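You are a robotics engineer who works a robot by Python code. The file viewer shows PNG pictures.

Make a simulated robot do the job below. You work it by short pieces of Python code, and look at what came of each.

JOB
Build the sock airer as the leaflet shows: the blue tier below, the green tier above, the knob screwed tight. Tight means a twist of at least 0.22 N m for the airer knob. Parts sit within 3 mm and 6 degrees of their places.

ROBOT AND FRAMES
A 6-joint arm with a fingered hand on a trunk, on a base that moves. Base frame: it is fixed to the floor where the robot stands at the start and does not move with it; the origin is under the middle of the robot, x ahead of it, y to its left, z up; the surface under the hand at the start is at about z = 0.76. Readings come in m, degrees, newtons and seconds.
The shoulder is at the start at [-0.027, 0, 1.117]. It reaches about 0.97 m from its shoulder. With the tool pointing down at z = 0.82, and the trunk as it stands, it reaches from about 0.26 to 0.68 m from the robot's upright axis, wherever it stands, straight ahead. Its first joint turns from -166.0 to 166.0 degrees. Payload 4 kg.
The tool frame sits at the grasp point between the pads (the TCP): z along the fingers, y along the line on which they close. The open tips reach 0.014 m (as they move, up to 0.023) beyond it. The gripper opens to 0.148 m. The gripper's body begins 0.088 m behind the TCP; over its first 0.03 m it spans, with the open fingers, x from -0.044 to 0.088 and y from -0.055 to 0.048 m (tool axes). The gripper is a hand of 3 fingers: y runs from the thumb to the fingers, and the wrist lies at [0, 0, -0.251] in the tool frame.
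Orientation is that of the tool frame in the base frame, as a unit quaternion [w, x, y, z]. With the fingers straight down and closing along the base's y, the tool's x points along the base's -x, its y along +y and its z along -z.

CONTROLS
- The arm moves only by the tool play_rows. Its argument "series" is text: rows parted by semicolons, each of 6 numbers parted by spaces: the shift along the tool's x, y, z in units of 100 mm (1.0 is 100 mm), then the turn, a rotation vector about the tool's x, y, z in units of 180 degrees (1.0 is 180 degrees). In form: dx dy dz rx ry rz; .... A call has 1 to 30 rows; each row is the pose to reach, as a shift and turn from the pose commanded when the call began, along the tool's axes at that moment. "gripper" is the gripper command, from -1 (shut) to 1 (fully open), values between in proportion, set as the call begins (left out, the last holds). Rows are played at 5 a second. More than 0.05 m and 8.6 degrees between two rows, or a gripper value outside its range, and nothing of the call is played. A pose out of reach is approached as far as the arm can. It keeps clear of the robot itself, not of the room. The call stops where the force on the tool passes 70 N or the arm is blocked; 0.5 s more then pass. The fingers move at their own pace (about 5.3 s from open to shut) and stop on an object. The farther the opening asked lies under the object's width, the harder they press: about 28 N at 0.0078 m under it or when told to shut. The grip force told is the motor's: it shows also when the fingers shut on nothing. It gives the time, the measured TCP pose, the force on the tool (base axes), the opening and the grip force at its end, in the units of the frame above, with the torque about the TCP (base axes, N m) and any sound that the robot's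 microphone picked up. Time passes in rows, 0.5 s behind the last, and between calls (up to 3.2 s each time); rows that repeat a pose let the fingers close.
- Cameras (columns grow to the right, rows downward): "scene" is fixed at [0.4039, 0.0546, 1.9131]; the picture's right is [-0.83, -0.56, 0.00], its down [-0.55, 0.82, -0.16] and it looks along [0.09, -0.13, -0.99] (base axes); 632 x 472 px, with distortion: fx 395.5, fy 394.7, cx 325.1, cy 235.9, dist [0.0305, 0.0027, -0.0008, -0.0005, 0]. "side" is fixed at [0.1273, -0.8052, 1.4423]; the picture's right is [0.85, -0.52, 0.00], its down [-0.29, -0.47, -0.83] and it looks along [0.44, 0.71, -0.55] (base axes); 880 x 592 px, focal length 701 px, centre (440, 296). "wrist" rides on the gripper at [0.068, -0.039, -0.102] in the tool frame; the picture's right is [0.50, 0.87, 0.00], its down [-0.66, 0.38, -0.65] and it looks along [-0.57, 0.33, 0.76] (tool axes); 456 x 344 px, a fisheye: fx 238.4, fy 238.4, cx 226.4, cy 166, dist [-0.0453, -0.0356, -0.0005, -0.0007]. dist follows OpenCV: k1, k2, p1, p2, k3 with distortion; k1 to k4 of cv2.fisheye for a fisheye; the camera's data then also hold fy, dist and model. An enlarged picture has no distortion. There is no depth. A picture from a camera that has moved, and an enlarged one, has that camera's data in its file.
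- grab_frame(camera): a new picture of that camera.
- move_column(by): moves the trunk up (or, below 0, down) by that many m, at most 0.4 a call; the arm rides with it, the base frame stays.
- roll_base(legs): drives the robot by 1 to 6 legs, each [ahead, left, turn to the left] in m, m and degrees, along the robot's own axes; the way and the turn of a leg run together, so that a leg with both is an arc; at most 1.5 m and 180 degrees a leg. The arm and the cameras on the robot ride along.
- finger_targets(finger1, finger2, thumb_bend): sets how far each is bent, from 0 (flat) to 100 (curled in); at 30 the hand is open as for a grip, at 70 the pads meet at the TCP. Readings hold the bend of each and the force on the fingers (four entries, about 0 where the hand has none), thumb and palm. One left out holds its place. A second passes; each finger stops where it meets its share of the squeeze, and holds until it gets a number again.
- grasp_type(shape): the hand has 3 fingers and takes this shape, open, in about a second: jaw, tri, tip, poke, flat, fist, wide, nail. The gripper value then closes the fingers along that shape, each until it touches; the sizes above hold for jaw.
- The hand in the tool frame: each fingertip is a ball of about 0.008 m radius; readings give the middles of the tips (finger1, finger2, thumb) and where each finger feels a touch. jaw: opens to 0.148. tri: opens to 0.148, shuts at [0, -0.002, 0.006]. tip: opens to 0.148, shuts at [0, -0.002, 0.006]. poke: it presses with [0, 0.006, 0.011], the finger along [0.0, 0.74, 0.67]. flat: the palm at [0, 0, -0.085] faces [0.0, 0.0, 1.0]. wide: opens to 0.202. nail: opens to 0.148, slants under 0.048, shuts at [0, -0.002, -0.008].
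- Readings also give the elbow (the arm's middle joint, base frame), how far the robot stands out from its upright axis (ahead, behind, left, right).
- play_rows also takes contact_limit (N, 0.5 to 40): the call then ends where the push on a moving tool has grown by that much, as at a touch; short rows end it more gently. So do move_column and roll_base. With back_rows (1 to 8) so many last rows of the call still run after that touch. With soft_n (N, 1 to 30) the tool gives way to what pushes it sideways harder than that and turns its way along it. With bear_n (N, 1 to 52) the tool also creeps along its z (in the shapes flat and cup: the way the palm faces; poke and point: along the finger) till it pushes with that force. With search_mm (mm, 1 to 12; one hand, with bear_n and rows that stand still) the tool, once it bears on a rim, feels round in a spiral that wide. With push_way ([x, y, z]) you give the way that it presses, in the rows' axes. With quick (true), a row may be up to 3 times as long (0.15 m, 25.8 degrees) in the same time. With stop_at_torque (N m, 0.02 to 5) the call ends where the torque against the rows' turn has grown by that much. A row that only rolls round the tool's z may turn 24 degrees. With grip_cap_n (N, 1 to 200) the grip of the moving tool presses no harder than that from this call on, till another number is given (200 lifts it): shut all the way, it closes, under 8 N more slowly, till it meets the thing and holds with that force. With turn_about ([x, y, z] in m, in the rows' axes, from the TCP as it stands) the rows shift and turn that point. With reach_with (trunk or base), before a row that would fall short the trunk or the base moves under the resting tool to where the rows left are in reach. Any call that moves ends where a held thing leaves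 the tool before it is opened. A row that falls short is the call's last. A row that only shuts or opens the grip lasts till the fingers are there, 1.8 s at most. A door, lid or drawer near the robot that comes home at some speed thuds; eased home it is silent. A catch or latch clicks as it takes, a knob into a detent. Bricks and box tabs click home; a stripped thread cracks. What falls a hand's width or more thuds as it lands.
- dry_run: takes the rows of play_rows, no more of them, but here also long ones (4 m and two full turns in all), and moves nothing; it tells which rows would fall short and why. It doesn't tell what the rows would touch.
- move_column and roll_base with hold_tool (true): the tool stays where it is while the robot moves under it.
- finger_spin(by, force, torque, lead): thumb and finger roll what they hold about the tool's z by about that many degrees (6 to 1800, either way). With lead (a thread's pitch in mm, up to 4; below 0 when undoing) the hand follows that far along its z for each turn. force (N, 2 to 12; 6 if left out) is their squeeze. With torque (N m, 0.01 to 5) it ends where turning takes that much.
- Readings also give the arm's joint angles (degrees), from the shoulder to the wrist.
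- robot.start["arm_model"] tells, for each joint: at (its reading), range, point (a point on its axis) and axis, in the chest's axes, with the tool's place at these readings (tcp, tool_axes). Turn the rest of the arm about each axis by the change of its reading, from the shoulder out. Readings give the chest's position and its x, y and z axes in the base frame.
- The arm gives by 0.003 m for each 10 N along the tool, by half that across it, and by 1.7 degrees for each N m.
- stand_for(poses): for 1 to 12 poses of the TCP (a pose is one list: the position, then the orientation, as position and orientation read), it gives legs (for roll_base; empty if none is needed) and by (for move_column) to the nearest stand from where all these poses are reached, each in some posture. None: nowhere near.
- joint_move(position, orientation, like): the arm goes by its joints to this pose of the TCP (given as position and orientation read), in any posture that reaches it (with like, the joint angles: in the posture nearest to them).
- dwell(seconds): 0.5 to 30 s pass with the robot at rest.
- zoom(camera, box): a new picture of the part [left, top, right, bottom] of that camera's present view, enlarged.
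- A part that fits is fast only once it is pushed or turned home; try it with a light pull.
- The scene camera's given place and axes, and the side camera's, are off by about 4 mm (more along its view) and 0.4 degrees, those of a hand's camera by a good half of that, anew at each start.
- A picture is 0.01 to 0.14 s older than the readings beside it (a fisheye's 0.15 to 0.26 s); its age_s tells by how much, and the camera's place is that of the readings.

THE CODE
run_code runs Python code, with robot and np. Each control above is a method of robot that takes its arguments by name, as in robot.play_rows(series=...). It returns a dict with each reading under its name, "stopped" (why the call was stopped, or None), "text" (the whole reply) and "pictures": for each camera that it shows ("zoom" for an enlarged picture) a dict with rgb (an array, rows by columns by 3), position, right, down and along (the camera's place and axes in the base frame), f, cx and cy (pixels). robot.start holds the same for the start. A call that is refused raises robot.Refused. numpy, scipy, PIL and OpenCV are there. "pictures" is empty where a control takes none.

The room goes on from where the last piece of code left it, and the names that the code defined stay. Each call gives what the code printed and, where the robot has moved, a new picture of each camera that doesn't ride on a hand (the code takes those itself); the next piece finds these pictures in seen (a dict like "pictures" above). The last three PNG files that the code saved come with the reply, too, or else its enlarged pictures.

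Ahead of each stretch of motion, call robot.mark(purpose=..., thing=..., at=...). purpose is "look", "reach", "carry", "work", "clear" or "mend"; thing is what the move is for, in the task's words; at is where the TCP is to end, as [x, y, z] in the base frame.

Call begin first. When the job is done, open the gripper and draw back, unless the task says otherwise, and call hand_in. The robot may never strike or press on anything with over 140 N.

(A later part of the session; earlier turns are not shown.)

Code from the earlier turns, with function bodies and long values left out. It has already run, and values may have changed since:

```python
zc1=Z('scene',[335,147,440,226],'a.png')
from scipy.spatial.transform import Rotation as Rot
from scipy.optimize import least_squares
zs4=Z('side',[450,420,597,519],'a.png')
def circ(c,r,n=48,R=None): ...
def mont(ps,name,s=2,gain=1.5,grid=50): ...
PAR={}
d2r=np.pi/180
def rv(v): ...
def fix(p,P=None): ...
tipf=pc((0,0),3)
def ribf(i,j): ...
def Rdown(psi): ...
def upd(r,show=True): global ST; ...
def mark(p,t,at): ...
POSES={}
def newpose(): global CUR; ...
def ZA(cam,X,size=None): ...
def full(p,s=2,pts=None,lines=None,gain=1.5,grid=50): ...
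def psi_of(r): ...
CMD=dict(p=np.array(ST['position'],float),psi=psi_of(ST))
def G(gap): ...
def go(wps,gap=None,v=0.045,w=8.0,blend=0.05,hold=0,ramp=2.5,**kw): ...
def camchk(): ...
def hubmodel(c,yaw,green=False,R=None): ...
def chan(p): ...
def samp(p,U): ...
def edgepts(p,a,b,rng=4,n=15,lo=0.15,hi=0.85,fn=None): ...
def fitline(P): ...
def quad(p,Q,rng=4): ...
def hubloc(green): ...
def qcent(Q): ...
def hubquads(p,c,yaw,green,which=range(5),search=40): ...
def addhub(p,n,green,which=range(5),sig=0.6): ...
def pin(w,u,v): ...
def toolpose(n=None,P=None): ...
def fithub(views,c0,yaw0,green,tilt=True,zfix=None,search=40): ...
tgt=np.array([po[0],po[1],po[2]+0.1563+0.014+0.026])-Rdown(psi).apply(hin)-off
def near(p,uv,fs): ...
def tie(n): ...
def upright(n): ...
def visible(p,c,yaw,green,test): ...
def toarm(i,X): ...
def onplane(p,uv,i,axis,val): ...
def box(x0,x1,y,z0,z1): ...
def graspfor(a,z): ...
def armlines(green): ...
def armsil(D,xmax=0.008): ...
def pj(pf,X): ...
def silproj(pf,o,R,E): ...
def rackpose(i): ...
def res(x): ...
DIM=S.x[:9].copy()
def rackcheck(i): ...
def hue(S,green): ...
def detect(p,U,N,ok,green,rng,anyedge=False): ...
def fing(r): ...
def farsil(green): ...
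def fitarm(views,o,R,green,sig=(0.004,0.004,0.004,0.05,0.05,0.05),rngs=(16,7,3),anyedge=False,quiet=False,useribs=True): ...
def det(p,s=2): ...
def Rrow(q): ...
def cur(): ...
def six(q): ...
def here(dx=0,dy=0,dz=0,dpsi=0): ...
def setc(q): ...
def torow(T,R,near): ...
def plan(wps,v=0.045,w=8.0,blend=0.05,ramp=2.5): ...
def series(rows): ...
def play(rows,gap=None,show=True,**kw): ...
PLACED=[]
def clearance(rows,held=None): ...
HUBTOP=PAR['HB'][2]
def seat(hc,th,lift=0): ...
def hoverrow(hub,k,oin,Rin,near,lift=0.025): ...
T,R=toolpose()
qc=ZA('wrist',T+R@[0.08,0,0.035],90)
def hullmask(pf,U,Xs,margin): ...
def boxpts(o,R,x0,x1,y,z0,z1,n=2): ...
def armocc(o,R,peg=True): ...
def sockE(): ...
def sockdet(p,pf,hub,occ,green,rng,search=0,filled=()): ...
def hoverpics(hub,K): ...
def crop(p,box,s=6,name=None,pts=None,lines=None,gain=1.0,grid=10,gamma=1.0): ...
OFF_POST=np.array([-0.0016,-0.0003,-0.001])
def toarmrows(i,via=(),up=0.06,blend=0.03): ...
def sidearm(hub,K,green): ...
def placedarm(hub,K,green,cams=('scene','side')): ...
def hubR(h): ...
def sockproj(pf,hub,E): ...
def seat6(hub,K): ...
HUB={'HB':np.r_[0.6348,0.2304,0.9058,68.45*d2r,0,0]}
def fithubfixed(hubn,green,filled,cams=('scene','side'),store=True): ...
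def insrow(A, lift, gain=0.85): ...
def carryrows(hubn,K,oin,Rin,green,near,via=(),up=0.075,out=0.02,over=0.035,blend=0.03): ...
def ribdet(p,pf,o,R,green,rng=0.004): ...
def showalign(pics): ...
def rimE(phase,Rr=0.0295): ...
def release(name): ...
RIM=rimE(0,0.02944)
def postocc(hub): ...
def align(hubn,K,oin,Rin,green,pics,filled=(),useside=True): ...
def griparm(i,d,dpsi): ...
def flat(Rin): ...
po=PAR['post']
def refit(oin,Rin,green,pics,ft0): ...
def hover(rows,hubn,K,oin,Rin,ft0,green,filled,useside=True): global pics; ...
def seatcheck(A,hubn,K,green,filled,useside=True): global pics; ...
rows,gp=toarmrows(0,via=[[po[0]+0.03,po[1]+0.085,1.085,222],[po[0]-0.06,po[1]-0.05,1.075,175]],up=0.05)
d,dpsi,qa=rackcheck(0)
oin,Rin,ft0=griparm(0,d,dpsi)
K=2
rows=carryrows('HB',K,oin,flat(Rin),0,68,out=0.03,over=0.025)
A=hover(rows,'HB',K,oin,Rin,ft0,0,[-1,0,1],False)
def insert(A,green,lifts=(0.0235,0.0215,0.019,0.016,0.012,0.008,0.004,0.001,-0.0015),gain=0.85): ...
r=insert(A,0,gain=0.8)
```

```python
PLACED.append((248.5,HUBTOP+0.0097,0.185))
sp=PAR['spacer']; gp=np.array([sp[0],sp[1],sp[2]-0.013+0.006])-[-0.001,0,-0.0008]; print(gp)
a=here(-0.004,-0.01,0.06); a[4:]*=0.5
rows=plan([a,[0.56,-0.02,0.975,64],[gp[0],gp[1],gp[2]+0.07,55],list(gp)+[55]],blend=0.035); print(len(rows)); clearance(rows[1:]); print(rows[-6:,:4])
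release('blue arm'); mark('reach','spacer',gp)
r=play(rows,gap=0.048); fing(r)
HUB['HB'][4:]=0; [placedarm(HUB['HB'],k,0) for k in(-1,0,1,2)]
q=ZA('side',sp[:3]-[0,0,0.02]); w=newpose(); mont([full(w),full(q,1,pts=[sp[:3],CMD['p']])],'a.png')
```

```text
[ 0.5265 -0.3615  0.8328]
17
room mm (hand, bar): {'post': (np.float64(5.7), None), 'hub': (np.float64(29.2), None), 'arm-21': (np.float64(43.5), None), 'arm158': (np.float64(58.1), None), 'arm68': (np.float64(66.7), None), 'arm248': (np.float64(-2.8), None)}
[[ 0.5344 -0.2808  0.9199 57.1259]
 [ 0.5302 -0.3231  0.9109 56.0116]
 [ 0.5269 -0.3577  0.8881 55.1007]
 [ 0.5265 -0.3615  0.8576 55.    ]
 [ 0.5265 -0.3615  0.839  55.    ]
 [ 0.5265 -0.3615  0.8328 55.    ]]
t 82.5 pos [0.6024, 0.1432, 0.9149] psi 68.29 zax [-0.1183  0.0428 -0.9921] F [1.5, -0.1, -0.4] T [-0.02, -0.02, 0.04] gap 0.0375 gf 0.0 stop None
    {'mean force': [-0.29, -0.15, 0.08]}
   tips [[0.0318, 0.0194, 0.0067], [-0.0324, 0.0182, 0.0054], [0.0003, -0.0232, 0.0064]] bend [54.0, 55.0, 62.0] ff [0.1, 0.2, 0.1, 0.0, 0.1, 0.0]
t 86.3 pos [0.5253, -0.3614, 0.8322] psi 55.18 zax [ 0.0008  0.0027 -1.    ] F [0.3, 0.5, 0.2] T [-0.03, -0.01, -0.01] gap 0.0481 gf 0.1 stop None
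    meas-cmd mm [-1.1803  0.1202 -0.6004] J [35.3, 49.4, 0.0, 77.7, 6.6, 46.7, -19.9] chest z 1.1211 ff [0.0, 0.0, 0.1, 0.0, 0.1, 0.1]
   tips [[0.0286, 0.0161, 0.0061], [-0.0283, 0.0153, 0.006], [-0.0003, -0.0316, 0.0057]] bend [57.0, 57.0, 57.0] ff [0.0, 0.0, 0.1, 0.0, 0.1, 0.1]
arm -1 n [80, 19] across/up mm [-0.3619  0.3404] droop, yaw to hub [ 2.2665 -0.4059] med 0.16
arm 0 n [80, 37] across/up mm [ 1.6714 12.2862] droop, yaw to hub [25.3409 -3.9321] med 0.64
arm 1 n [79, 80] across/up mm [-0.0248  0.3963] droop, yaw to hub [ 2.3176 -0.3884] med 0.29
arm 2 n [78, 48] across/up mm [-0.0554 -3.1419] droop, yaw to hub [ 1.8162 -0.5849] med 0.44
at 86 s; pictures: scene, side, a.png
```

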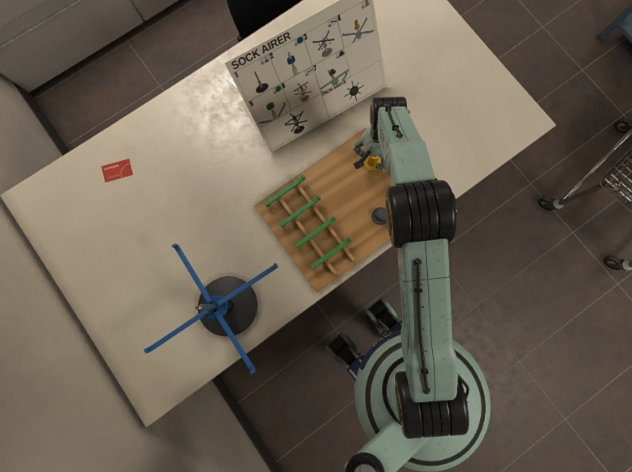

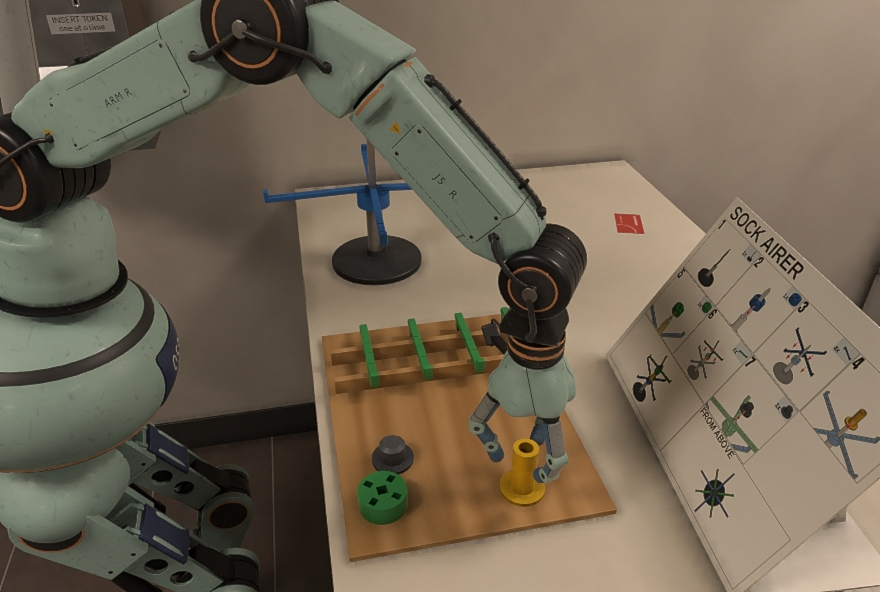

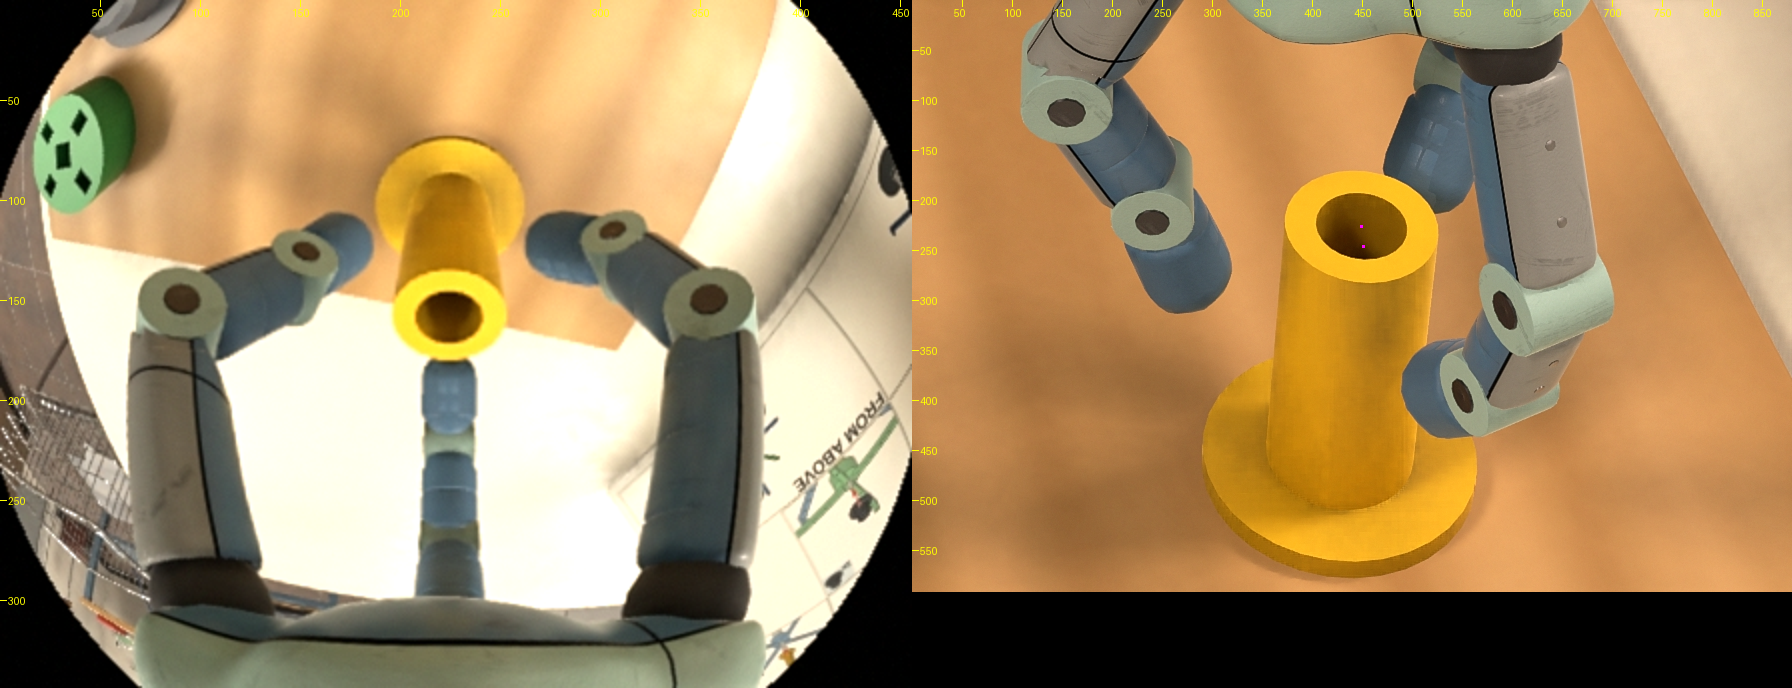

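```python
def hookpts(hub,green,droop):
    out=[]
    for k in range(4):
        o0,R0=seat(hub,hub[3]+k*np.pi/2); piv=np.array([DIM[5]+0.01,0,-0.0097]); R=R0@rv([0,droop*d2r,0]); o=o0+R0@piv-R@piv; e=0.093 if green else 0.128
        out+=[o+L@R.T for L in box(e-0.008,e,0.006,0.012,-0.0097)]
    return out
q=ZA('side',HUB['HB'][:3],240); q2=ZA('scene',HUB['HB'][:3],190); L=hookpts(HUB['HB'],0,2.35)
mont([full(q,1,lines=L),full(q2,2,lines=L)],'a.png')
def cylE(r,z,sz,n=48): 
    a=np.linspace(0,2*np.pi,n,endpoint=False); return np.array([[r*np.cos(t),r*np.sin(t),z,np.cos(t),np.sin(t),0,0,0,sz,0,5] for t in a])
SD=np.array([0.0088,0.0148,0.0285,-0.065,-0.070])
def spE(D): return np.vstack([cylE(D[0],0,1),cylE(D[1],0,1),cylE(D[2],D[3],1),cylE(D[2],D[4],-1)])
def spdet(p,pf,o,R,rng):
    E=spE(SD); U,N,sil=silproj(pf,o,R,E); i=np.arange(len(E))//48
    tube=[o+np.vstack([circ([0,0,0],SD[1]),circ([0,0,SD[3]],SD[1])])@R.T]
    ok=(i<=1)|(sil&~hullmask(pf,U,tube,rng)); off=np.arange(-rng-3,rng+3.01,0.25); S=samp(p,U[:,None]+off[None,:,None]*N[:,None])
    y=(S[...,0]-S[...,2])/(S[...,0]+S[...,2]+6); g=np.linalg.norm(S[:,14:-10]-S[:,10:-14],axis=2); oo=off[12:-12]
    good=(np.maximum(y[:,:-24],y[:,24:])>0.5)&((i<=1)[:,None]|(y[:,:-24]-y[:,24:]>0.15)); k=np.argmax(g*good,1); out=np.zeros(len(U)); H,W=p['rgb'].shape[:2]; ok&=(U[:,0]>4)&(U[:,0]<W-5)&(U[:,1]>4)&(U[:,1]<H-5)
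    for j in np.nonzero(ok)[0]:
        if not good[j,k[j]] or g[j,k[j]]<4 or k[j] in(0,len(oo)-1): ok[j]=False; continue
        sl=slice(max(k[j]-5,0),k[j]+6); wv=np.clip(g[j,sl]-0.6*g[j,k[j]],0,None); out[j]=oo[sl]@wv/wv.sum()
    Q=U+out[:,None]*N; p['_det']=Q[ok]; return ok,Q[ok],N[ok]
ps=[zs4,zc1]; o=PAR['spacer'].copy()
for rng in (10,5,3):
    D=[(fix(p),)+spdet(p,fix(p),o,np.eye(3),rng) for p in ps]
    S=least_squares(lambda x:np.concatenate([((silproj(pf,x[:3],np.eye(3),spE(x[3:])[ok])[0]-Q)*N).sum(1) for pf,ok,Q,N in D]),np.r_[o,SD],x_scale=1e-3,loss='soft_l1'); o=S.x[:3]; SD=S.x[3:]
print(o,SD*1000,np.median(np.abs(S.fun)),[d[1].sum() for d in D]); mont([det(zs4,1)],'b.png')
```

```text
[ 0.5254 -0.3615  0.8391] [  8.8496  14.9814  27.7501 -64.6796 -70.1057] 0.1764757801055044 [np.int64(133), np.int64(133)]
at 86 s; pictures: b.png
```

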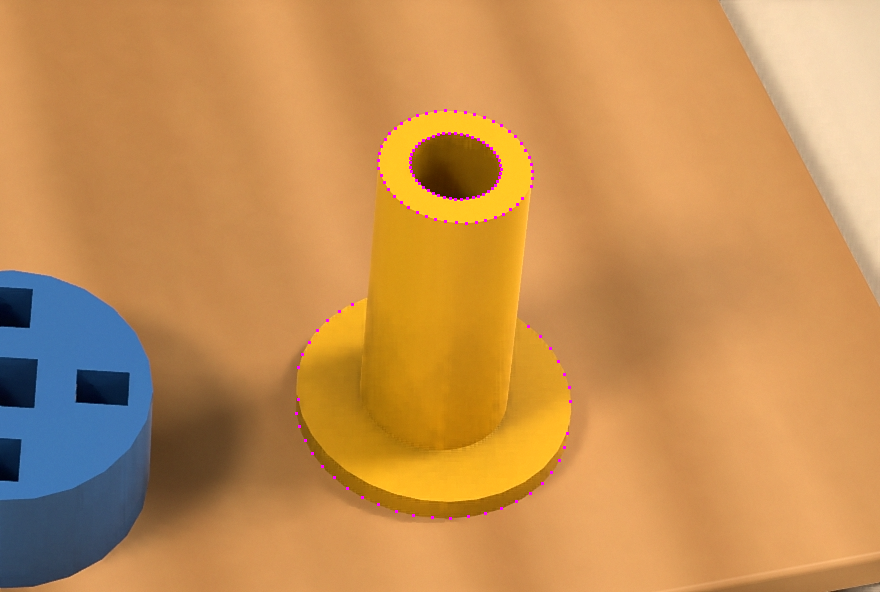

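View /workdir/runs/start0/a.png

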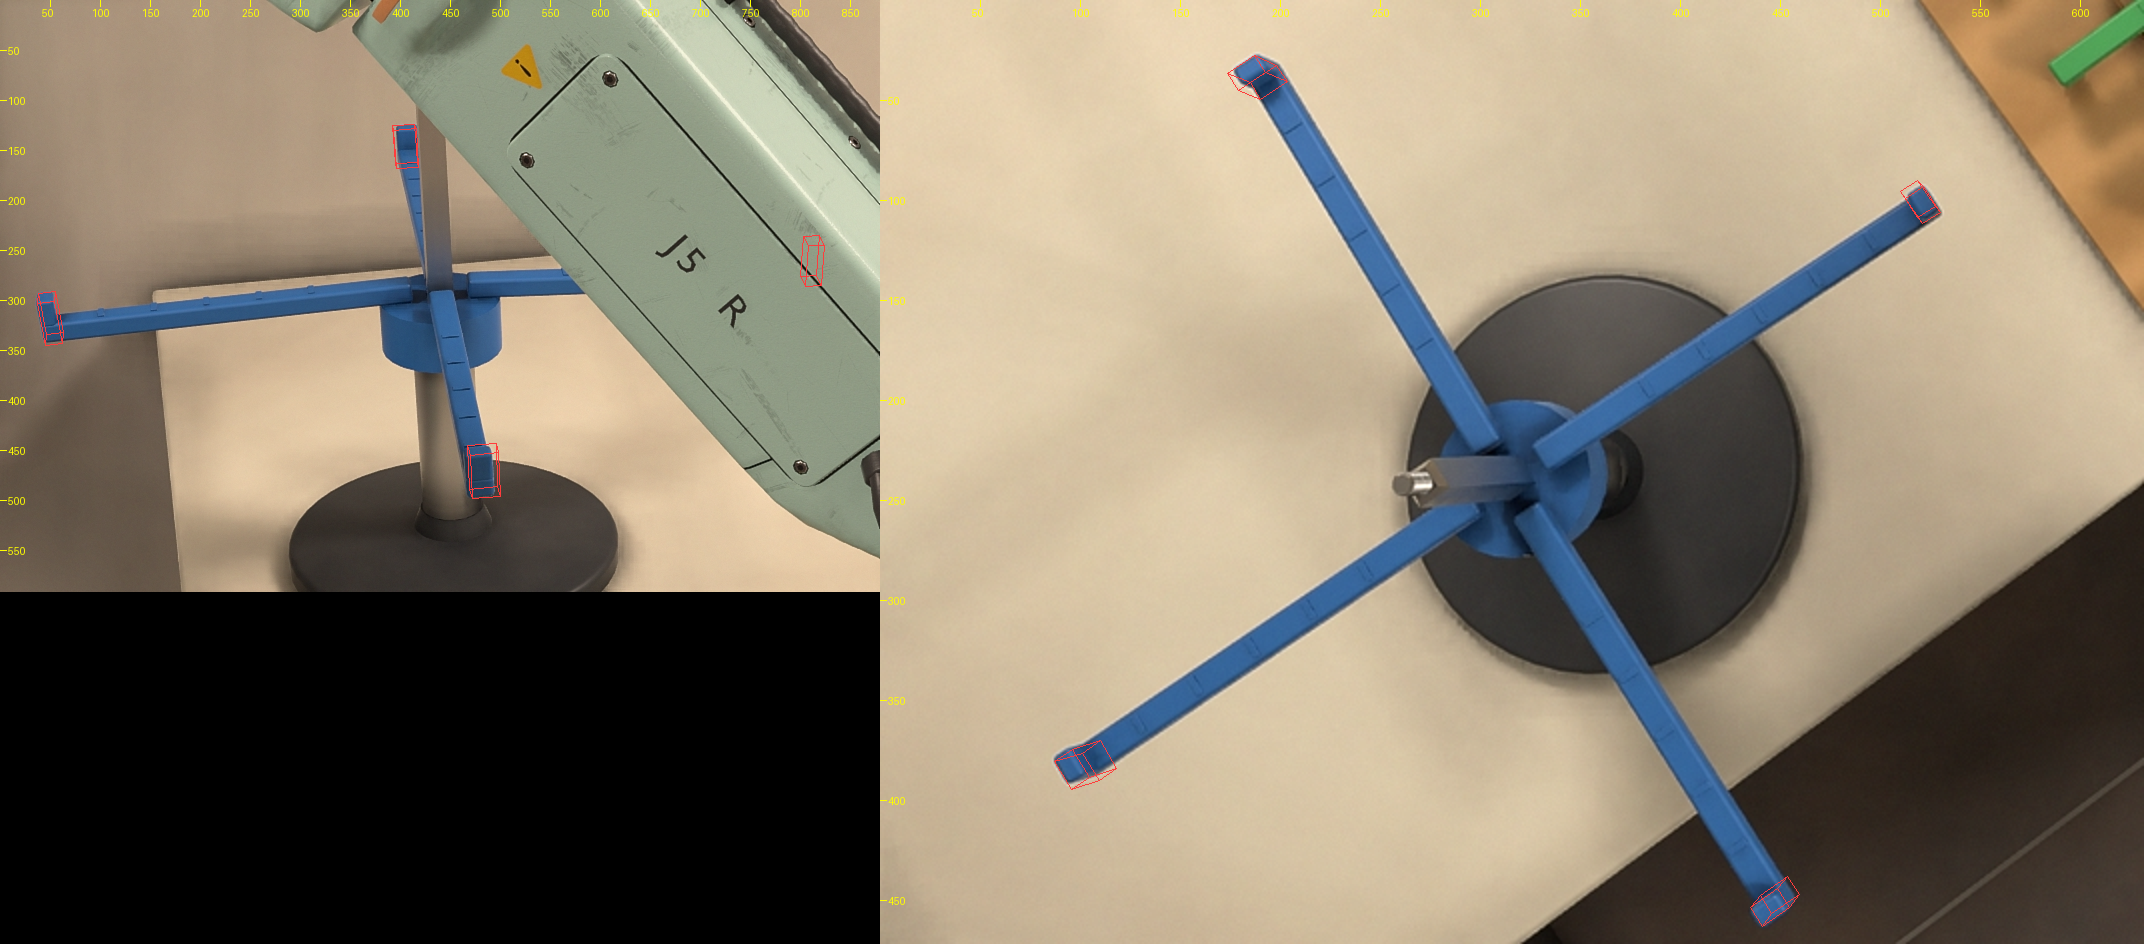

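```python
r=play([here()],gap=0.0,grip_cap_n=16); fing(r); assert 0.024<r['finger_gap']<0.032
OFF_POST=np.array([-0.0016,-0.0005,-0.0012]); po=PAR['post']
tgt=np.array([po[0],po[1],1.109])-OFF_POST
mark('carry','spacer',[tgt[0],tgt[1],0.98])
rows=plan([here(dz=0.08),[tgt[0]-0.02,tgt[1]-0.11,tgt[2]+0.012,110],list(tgt)+[115]],blend=0.06); print(len(rows))
r=play(rows); r=upd(robot.dwell(seconds=0.5),False); fing(r)
w=newpose(); camchk(); T,R=toolpose(); o=T+R@[0,0,-0.007]
qa=ZA('wrist',o-[0,0,0.025],130); q2=ZA('side',o-[0,0,0.055]); qc=ZA('wrist',HUB['HB'][:3],130)
mont([full(w),full(qa)],'a.png'); mont([full(qc),full(q2,1)],'b.png')
```

```text
t 87.9 pos [0.5252, -0.3612, 0.8321] psi 55.18 zax [ 0.0008  0.0027 -1.    ] F [-0.2, -0.6, 0.3] T [-0.01, 0.02, 0.0] gap 0.023 gf 11.3 stop None
    {'mean force': [-0.33, 0.1, 0.19], 'touch': [[0.0132, 0.009, 0.0069], [-0.0137, 0.0089, 0.0053], [0.0001, -0.0111, 0.0064]]}
    meas-cmd mm [-1.2803  0.3202 -0.7004] J [35.3, 49.4, 0.0, 77.7, 6.6, 46.6, -19.9] chest z 1.1211 ff [10.1, 10.0, 0.1, 0.0, 10.6, 0.1]
   tips [[0.0177, 0.0108, 0.0059], [-0.0181, 0.0104, 0.0054], [-0.0007, -0.0171, 0.0054]] bend [63.0, 63.0, 65.0] ff [10.1, 10.0, 0.1, 0.0, 10.6, 0.1]
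Traceback (most recent call last):
  File "code61", line 2, in <module>
    r=play([here()],gap=0.0,grip_cap_n=16); fing(r); assert 0.024<r['finger_gap']<0.032
                                                            ^^^^^^^^^^^^^^^^^^^^^^^^^^^
AssertionError
at 88 s; pictures: scene, side
```

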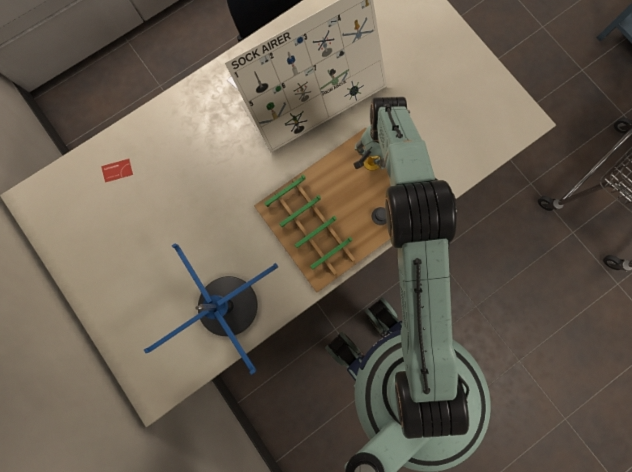

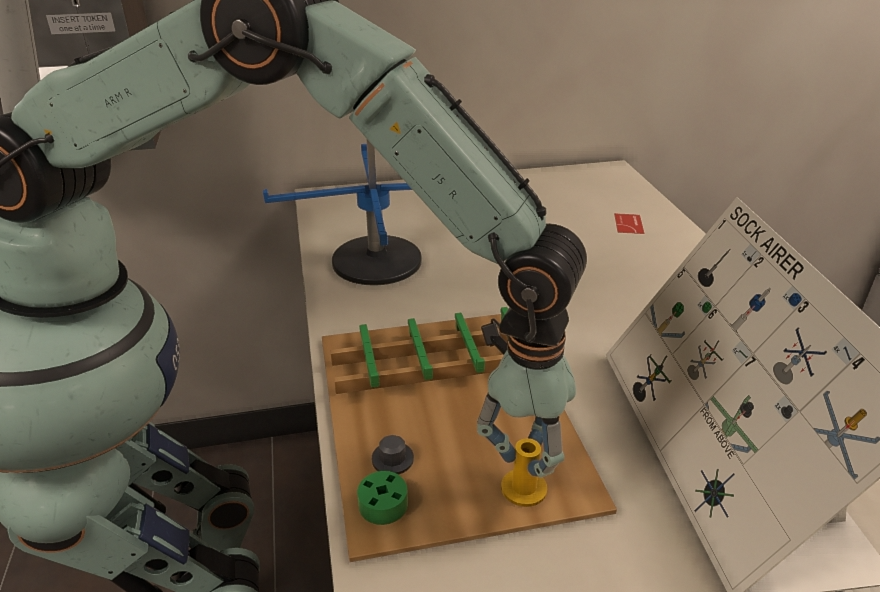

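```python
def fitsp(ps,o,R,rngs=(16,8,4,3),sig=(.003,.003,.003,.08,.08)):
    x=np.zeros(5); sig=np.array(sig); pose=lambda x:(o+x[:3],rv([x[3],x[4],0])@R)
    for rng in rngs:
        D=[(fix(p),)+spdet(p,fix(p),*pose(x),rng) for p in ps]
        S=least_squares(lambda x:np.r_[np.concatenate([((silproj(pf,*pose(x),spE(SD)[ok])[0]-Q)*N).sum(1)/.6 for pf,ok,Q,N in D]),x/sig],x,x_scale=sig,loss='soft_l1' if rng>4 else 'cauchy'); x=S.x
    print('  spacer n',[int(d[1].sum()) for d in D],'med %.2f'%np.median(np.abs(S.fun)),x[:3]*1e3,x[3:]/d2r); return pose(x)
w=newpose(); T,R=toolpose(); o=T+R@[0,0.0024,-0.007]; qa=ZA('wrist',o-[0,0,0.025],130)
o,Rs=fitsp([qa],o,np.eye(3)); sin_,Rsin=R.T@(o-T),R.T@Rs; print(sin_,Rsin[:,2])
OFF_POST=np.array([-0.0016,-0.0005,-0.0012]); po=PAR['post']
bot=Rdown(115).apply(sin_+Rsin@[0,0,-0.07]); tgt=np.array([po[0],po[1],1.047])-bot-OFF_POST; print(tgt); assert abs(Rsin[2,2])>0.995
mark('carry','spacer',[tgt[0],tgt[1],0.98])
rows=plan([here(dz=0.08),[tgt[0]-0.02,tgt[1]-0.11,tgt[2]+0.012,110],list(tgt)+[115]],blend=0.06); print(len(rows))
r=play(rows); r=upd(robot.dwell(seconds=0.5),False); fing(r)
w=newpose(); camchk(); T,R=toolpose(); o=T+R@sin_
qa=ZA('wrist',o-[0,0,0.025],130); q2=ZA('side',o-[0,0,0.055]); qc=ZA('wrist',HUB['HB'][:3],130)
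o,Rs=fitsp([qa],o,R@Rsin); sin_,Rsin=R.T@(o-T),R.T@Rs; print(sin_,Rsin[:,2])
mont([det(qa),full(qc)],'a.png'); mont([full(q2,2)],'b.png')
```

```text
spacer n [123] med 0.20 [ 0.7309 -0.0779 -0.2024] [-0.1949  0.2895]
[ 0.0004  0.003  -0.0068] [ 0.0098  0.0008 -1.    ]
[0.6332 0.2297 1.1114]
19
t 92.1 pos [0.6325, 0.2308, 1.1084] psi 114.91 zax [ 0.0005  0.0044 -1.    ] F [0.3, -0.2, -0.2] T [0.01, -0.01, 0.02] gap 0.0235 gf 16.2 stop None
    {'touch': [[0.0144, 0.0074, 0.0056], [-0.0135, 0.0087, 0.0048], [-0.0001, -0.0109, 0.0061]]}
    meas-cmd mm [-0.7119  1.1418 -2.9995] J [-31.4, 14.8, 0.0, 89.6, -4.3, 68.6, -7.3] chest z 1.1211 ff [14.5, 13.7, 0.0, 0.0, 14.6, 0.0]
   tips [[0.018, 0.0113, 0.0056], [-0.0181, 0.0104, 0.0054], [0.0001, -0.0164, 0.0063]] bend [63.0, 63.0, 65.0] ff [14.7, 13.7, 0.1, 0.0, 14.6, 0.0]
p30 tcp by cam [0.6325 0.2299 1.1093] reading [0.6325 0.2306 1.1083] cmd [0.6332 0.2297 1.1114] zax [ 0.001   0.0058 -1.    ] psi 114.81549802060769
  spacer n [92] med 0.15 [-0.2341 -0.1114  0.4556] [ 0.3991 -0.4885]
[ 0.0004  0.0028 -0.0073] [ 0.0071 -0.0098 -0.9999]
at 93 s; pictures: scene, side, a.png, b.png
```

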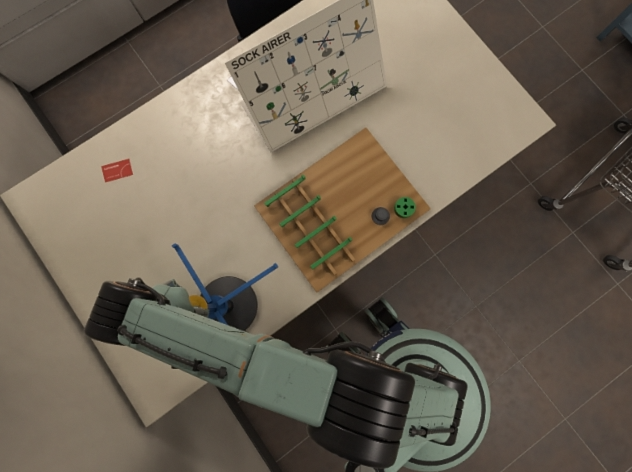

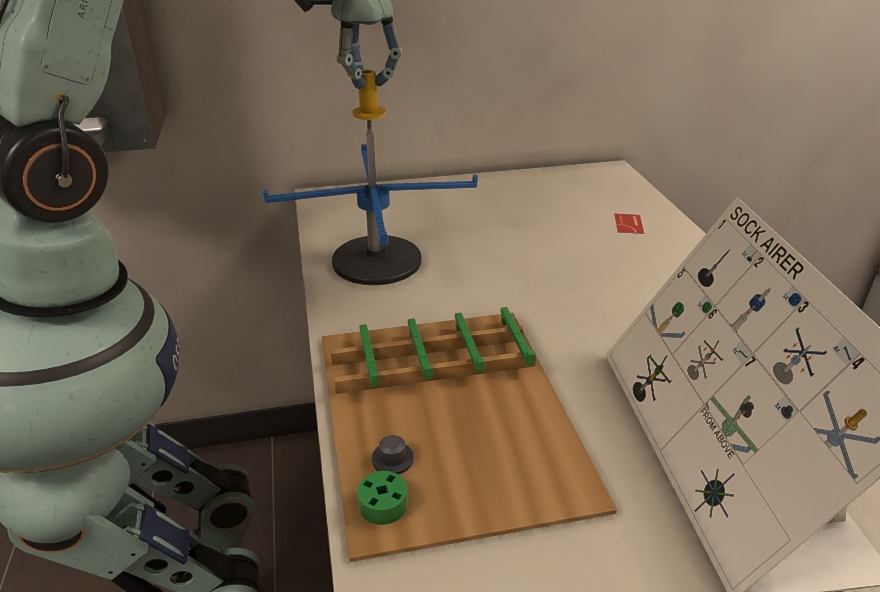

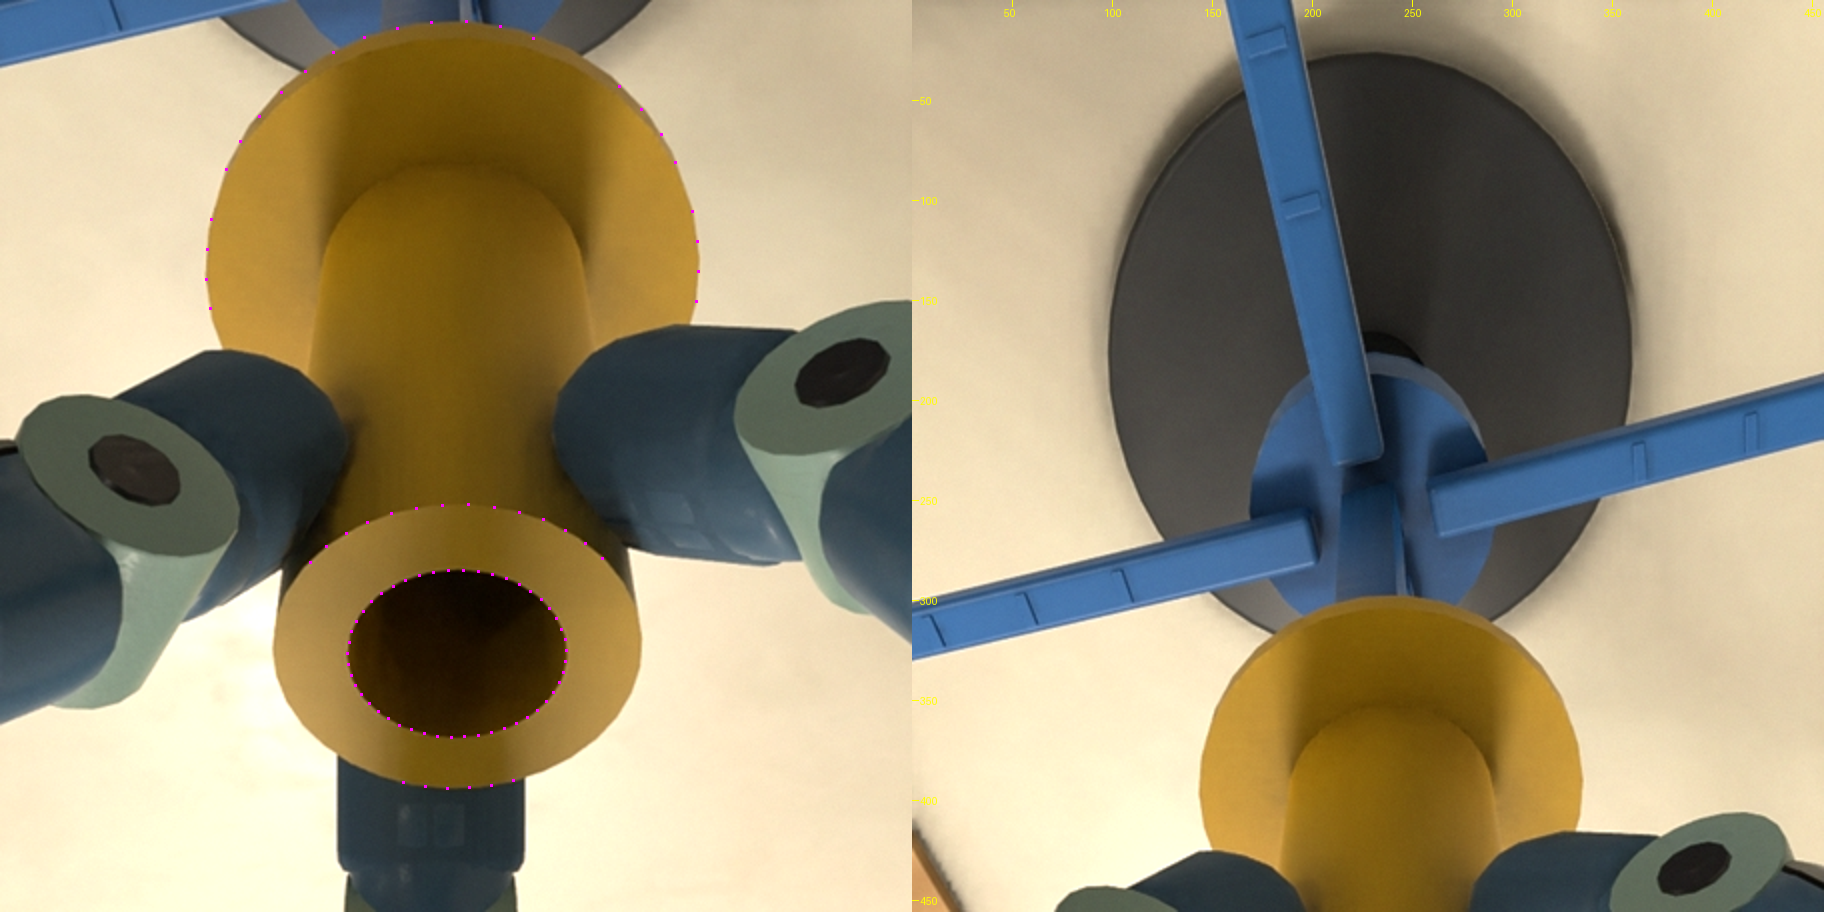

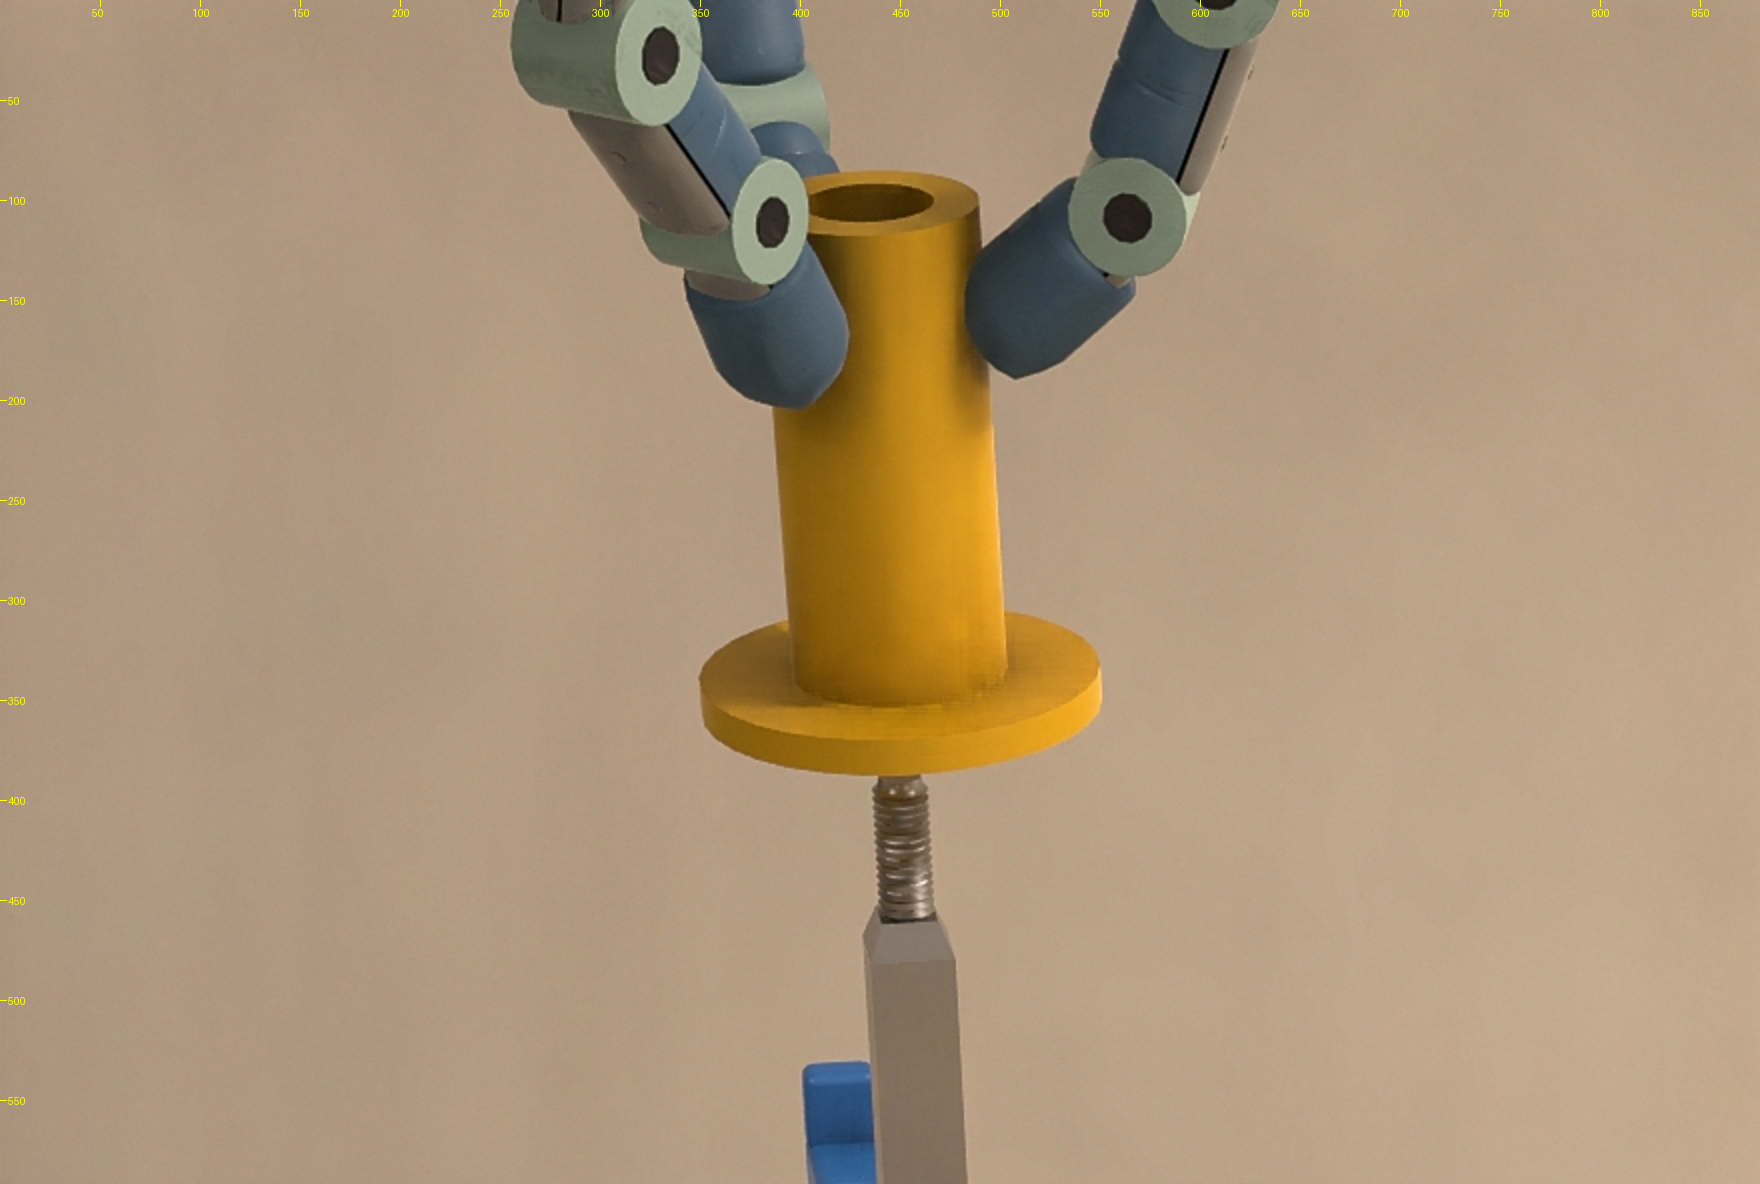

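```python
q3=ZA('scene',o-[0,0,0.07])
def posefit(terms,rngs=(12,6,3,3)):
    """terms(P,T,R,rng) -> list of residual functions"""
    n=CUR; PAR[n]=np.zeros(6); T,R=toolpose(); PAR.pop(n)
    Tm=0.6*(CMD['p']+OFF_POST)+0.2*(T+POSES[n]['T']); e0=np.r_[Tm-T,0.5*Rot.from_matrix(Rrow(cur()).as_matrix()@R.T).as_rotvec()]; sig=np.r_[[.001]*3,[.15*d2r]*2,.3*d2r]; x=np.zeros(6)
    def un(x): P=dict(PAR); P[n]=e0+x; return (P,)+toolpose(n,P)
    for rng in rngs:
        F=terms(*un(x),rng); S=least_squares(lambda x:np.r_[np.concatenate([f(*un(x)) for f in F]),x/sig],x,x_scale=sig,loss='soft_l1' if rng>4 else 'cauchy'); x=S.x
    P,T,R=un(x); print('  n/med',[(len(v),round(float(np.median(np.abs(v))),2)) for v in [f(P,T,R) for f in F] if len(v)],'hand-cmd',(T-CMD['p'])*1e3,R[:,2]); return T,R
def rimterm(p,hubn,green,P,rng,occ=()):
    hub=HUB[hubn]; pf=fix(p,P); occ=list(occ)+postocc(hub)+[boxpts(*seat6(hub,k),-0.048,0.05,0.006,0,-0.0097,6) for k in range(4)]
    U,N,ok=silproj(pf,hub[:3],hubR(hub),RIM); Q,ok=detect(p,U,N,ok&~hullmask(pf,U,occ,rng*.5+2),green,rng); p['_det']=Q[ok]
    return lambda P,T,R:((silproj(fix(p,P),hub[:3],hubR(hub),RIM[ok])[0]-Q[ok])*N[ok]).sum(1)/.6
def terms(P,T,R,rng):
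    F=[rimterm(qc,'HB',0,P,rng,[T+R@sin_+circ([0,0,-0.07],0.028)])]
    for p in (q2,q3):
        pf=fix(p); ok,Q,N=spdet(p,pf,T+R@sin_,R@Rsin,rng); F.append(lambda P,T,R,pf=pf,ok=ok,Q=Q,N=N:((silproj(pf,T+R@sin_,R@Rsin,spE(SD)[ok])[0]-Q)*N).sum(1)/1.0)
    return F
T,R=posefit(terms); top=T+R@sin_; bot=top+R@Rsin@[0,0,-0.07]; print('top',(top-tipf(PAR))*1e3,'bottom',(bot-tipf(PAR))*1e3)
mont([det(qc),det(q3,1)],'a.png')
```

```text
n/med [(40, 0.16), (118, 0.17), (15, 0.47)] hand-cmd [-0.4053  0.1362 -3.0132] [ 0.0028  0.0047 -1.    ]
top [ 0.7037  1.14   79.6648] bottom [1.7337 1.3113 9.6726]
at 93 s; pictures: a.png
```

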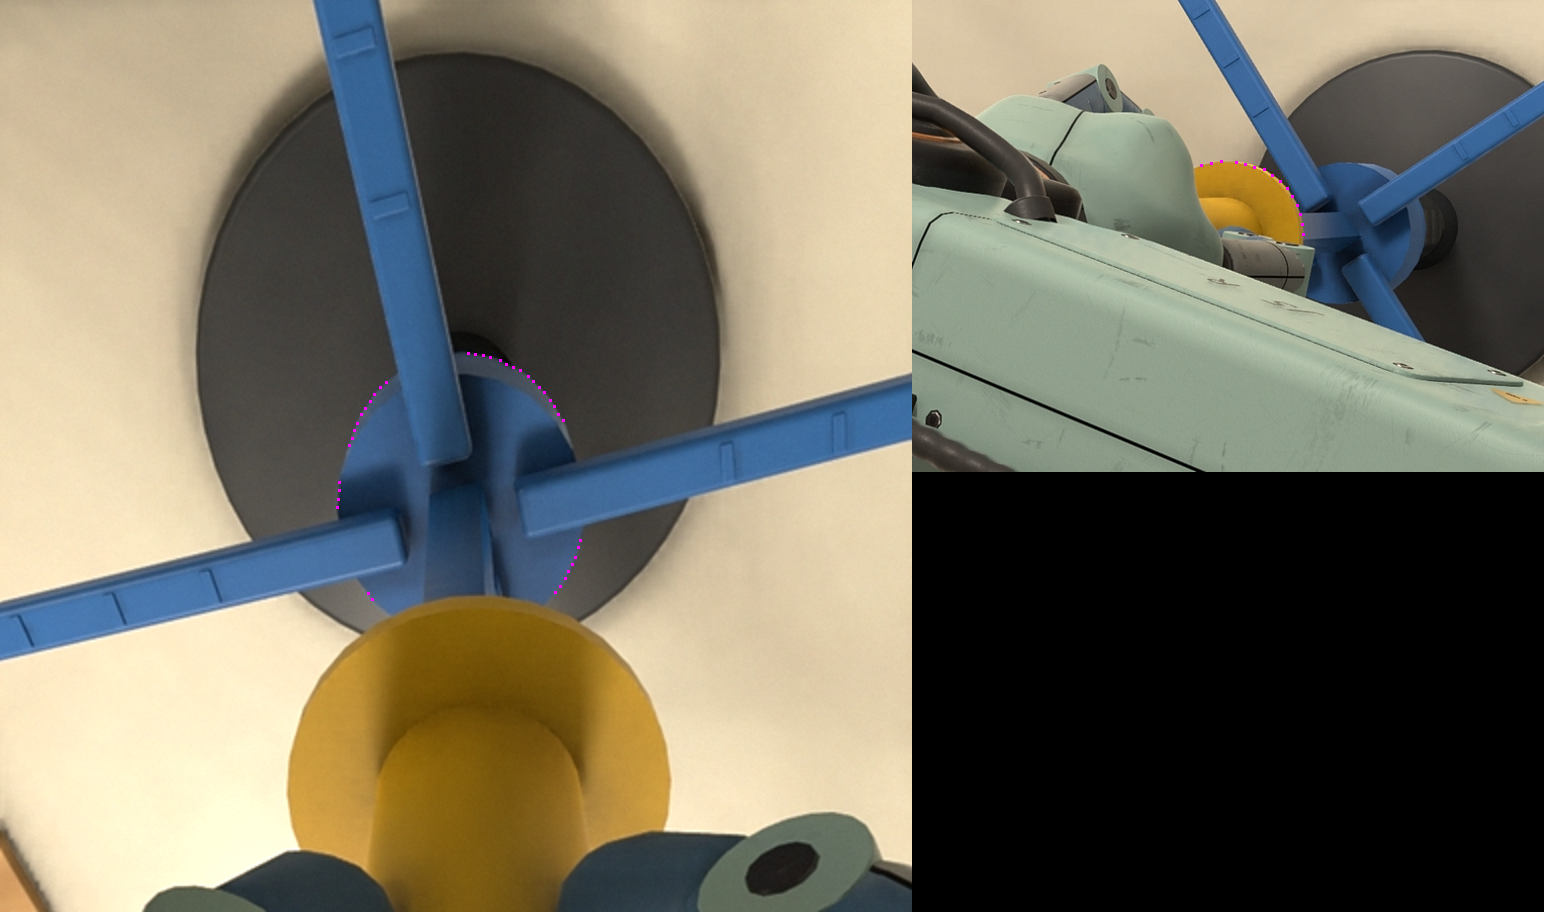

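```python
c=cur(); dz=np.linspace(0.005,0.135,27)
rows=[c+[np.interp(z,[0,.005,.04,.12],[0,-.0014,-.0014,0.0]),np.interp(z,[0,.005,.04,.12],[0,-.0012,-.0012,-.0008]),-z,0,0,0] for z in dz]
r=play(rows,contact_limit=8)
w=newpose(); T,R=toolpose(); o=np.array([po[0],po[1],0.9858]); q2=ZA('side',o-[0,0,0.03]); o2,R2=fitsp([q2],o,np.eye(3),sig=(.0003,.0003,.003,.01,.01)); print(o2)
mont([full(w),det(q2,1)],'a.png')
```

```text
t 98.5 pos [0.6321, 0.23, 0.9768] psi 114.81 zax [ 0.0015  0.0061 -1.    ] F [0.4, -1.6, 7.4] T [0.05, 0.03, -0.01] gap 0.0235 gf 15.7 stop None
    {'touch': [[0.014, 0.0083, 0.0046], [-0.0128, 0.0083, 0.0051], [0.0002, -0.0117, 0.0055]]}
    meas-cmd mm [-1.1119  1.1418  0.4005] J [-30.1, 23.0, 0.0, 100.1, -4.9, 49.9, -7.0] chest z 1.1212 ff [13.6, 13.3, 0.1, 0.1, 13.6, 0.0]
  spacer n [101] med 0.24 [ 0.0401 -0.5129  0.075 ] [-0.3264 -0.0388]
[0.6345 0.2296 0.9859]
at 99 s; pictures: scene, side, a.png
```

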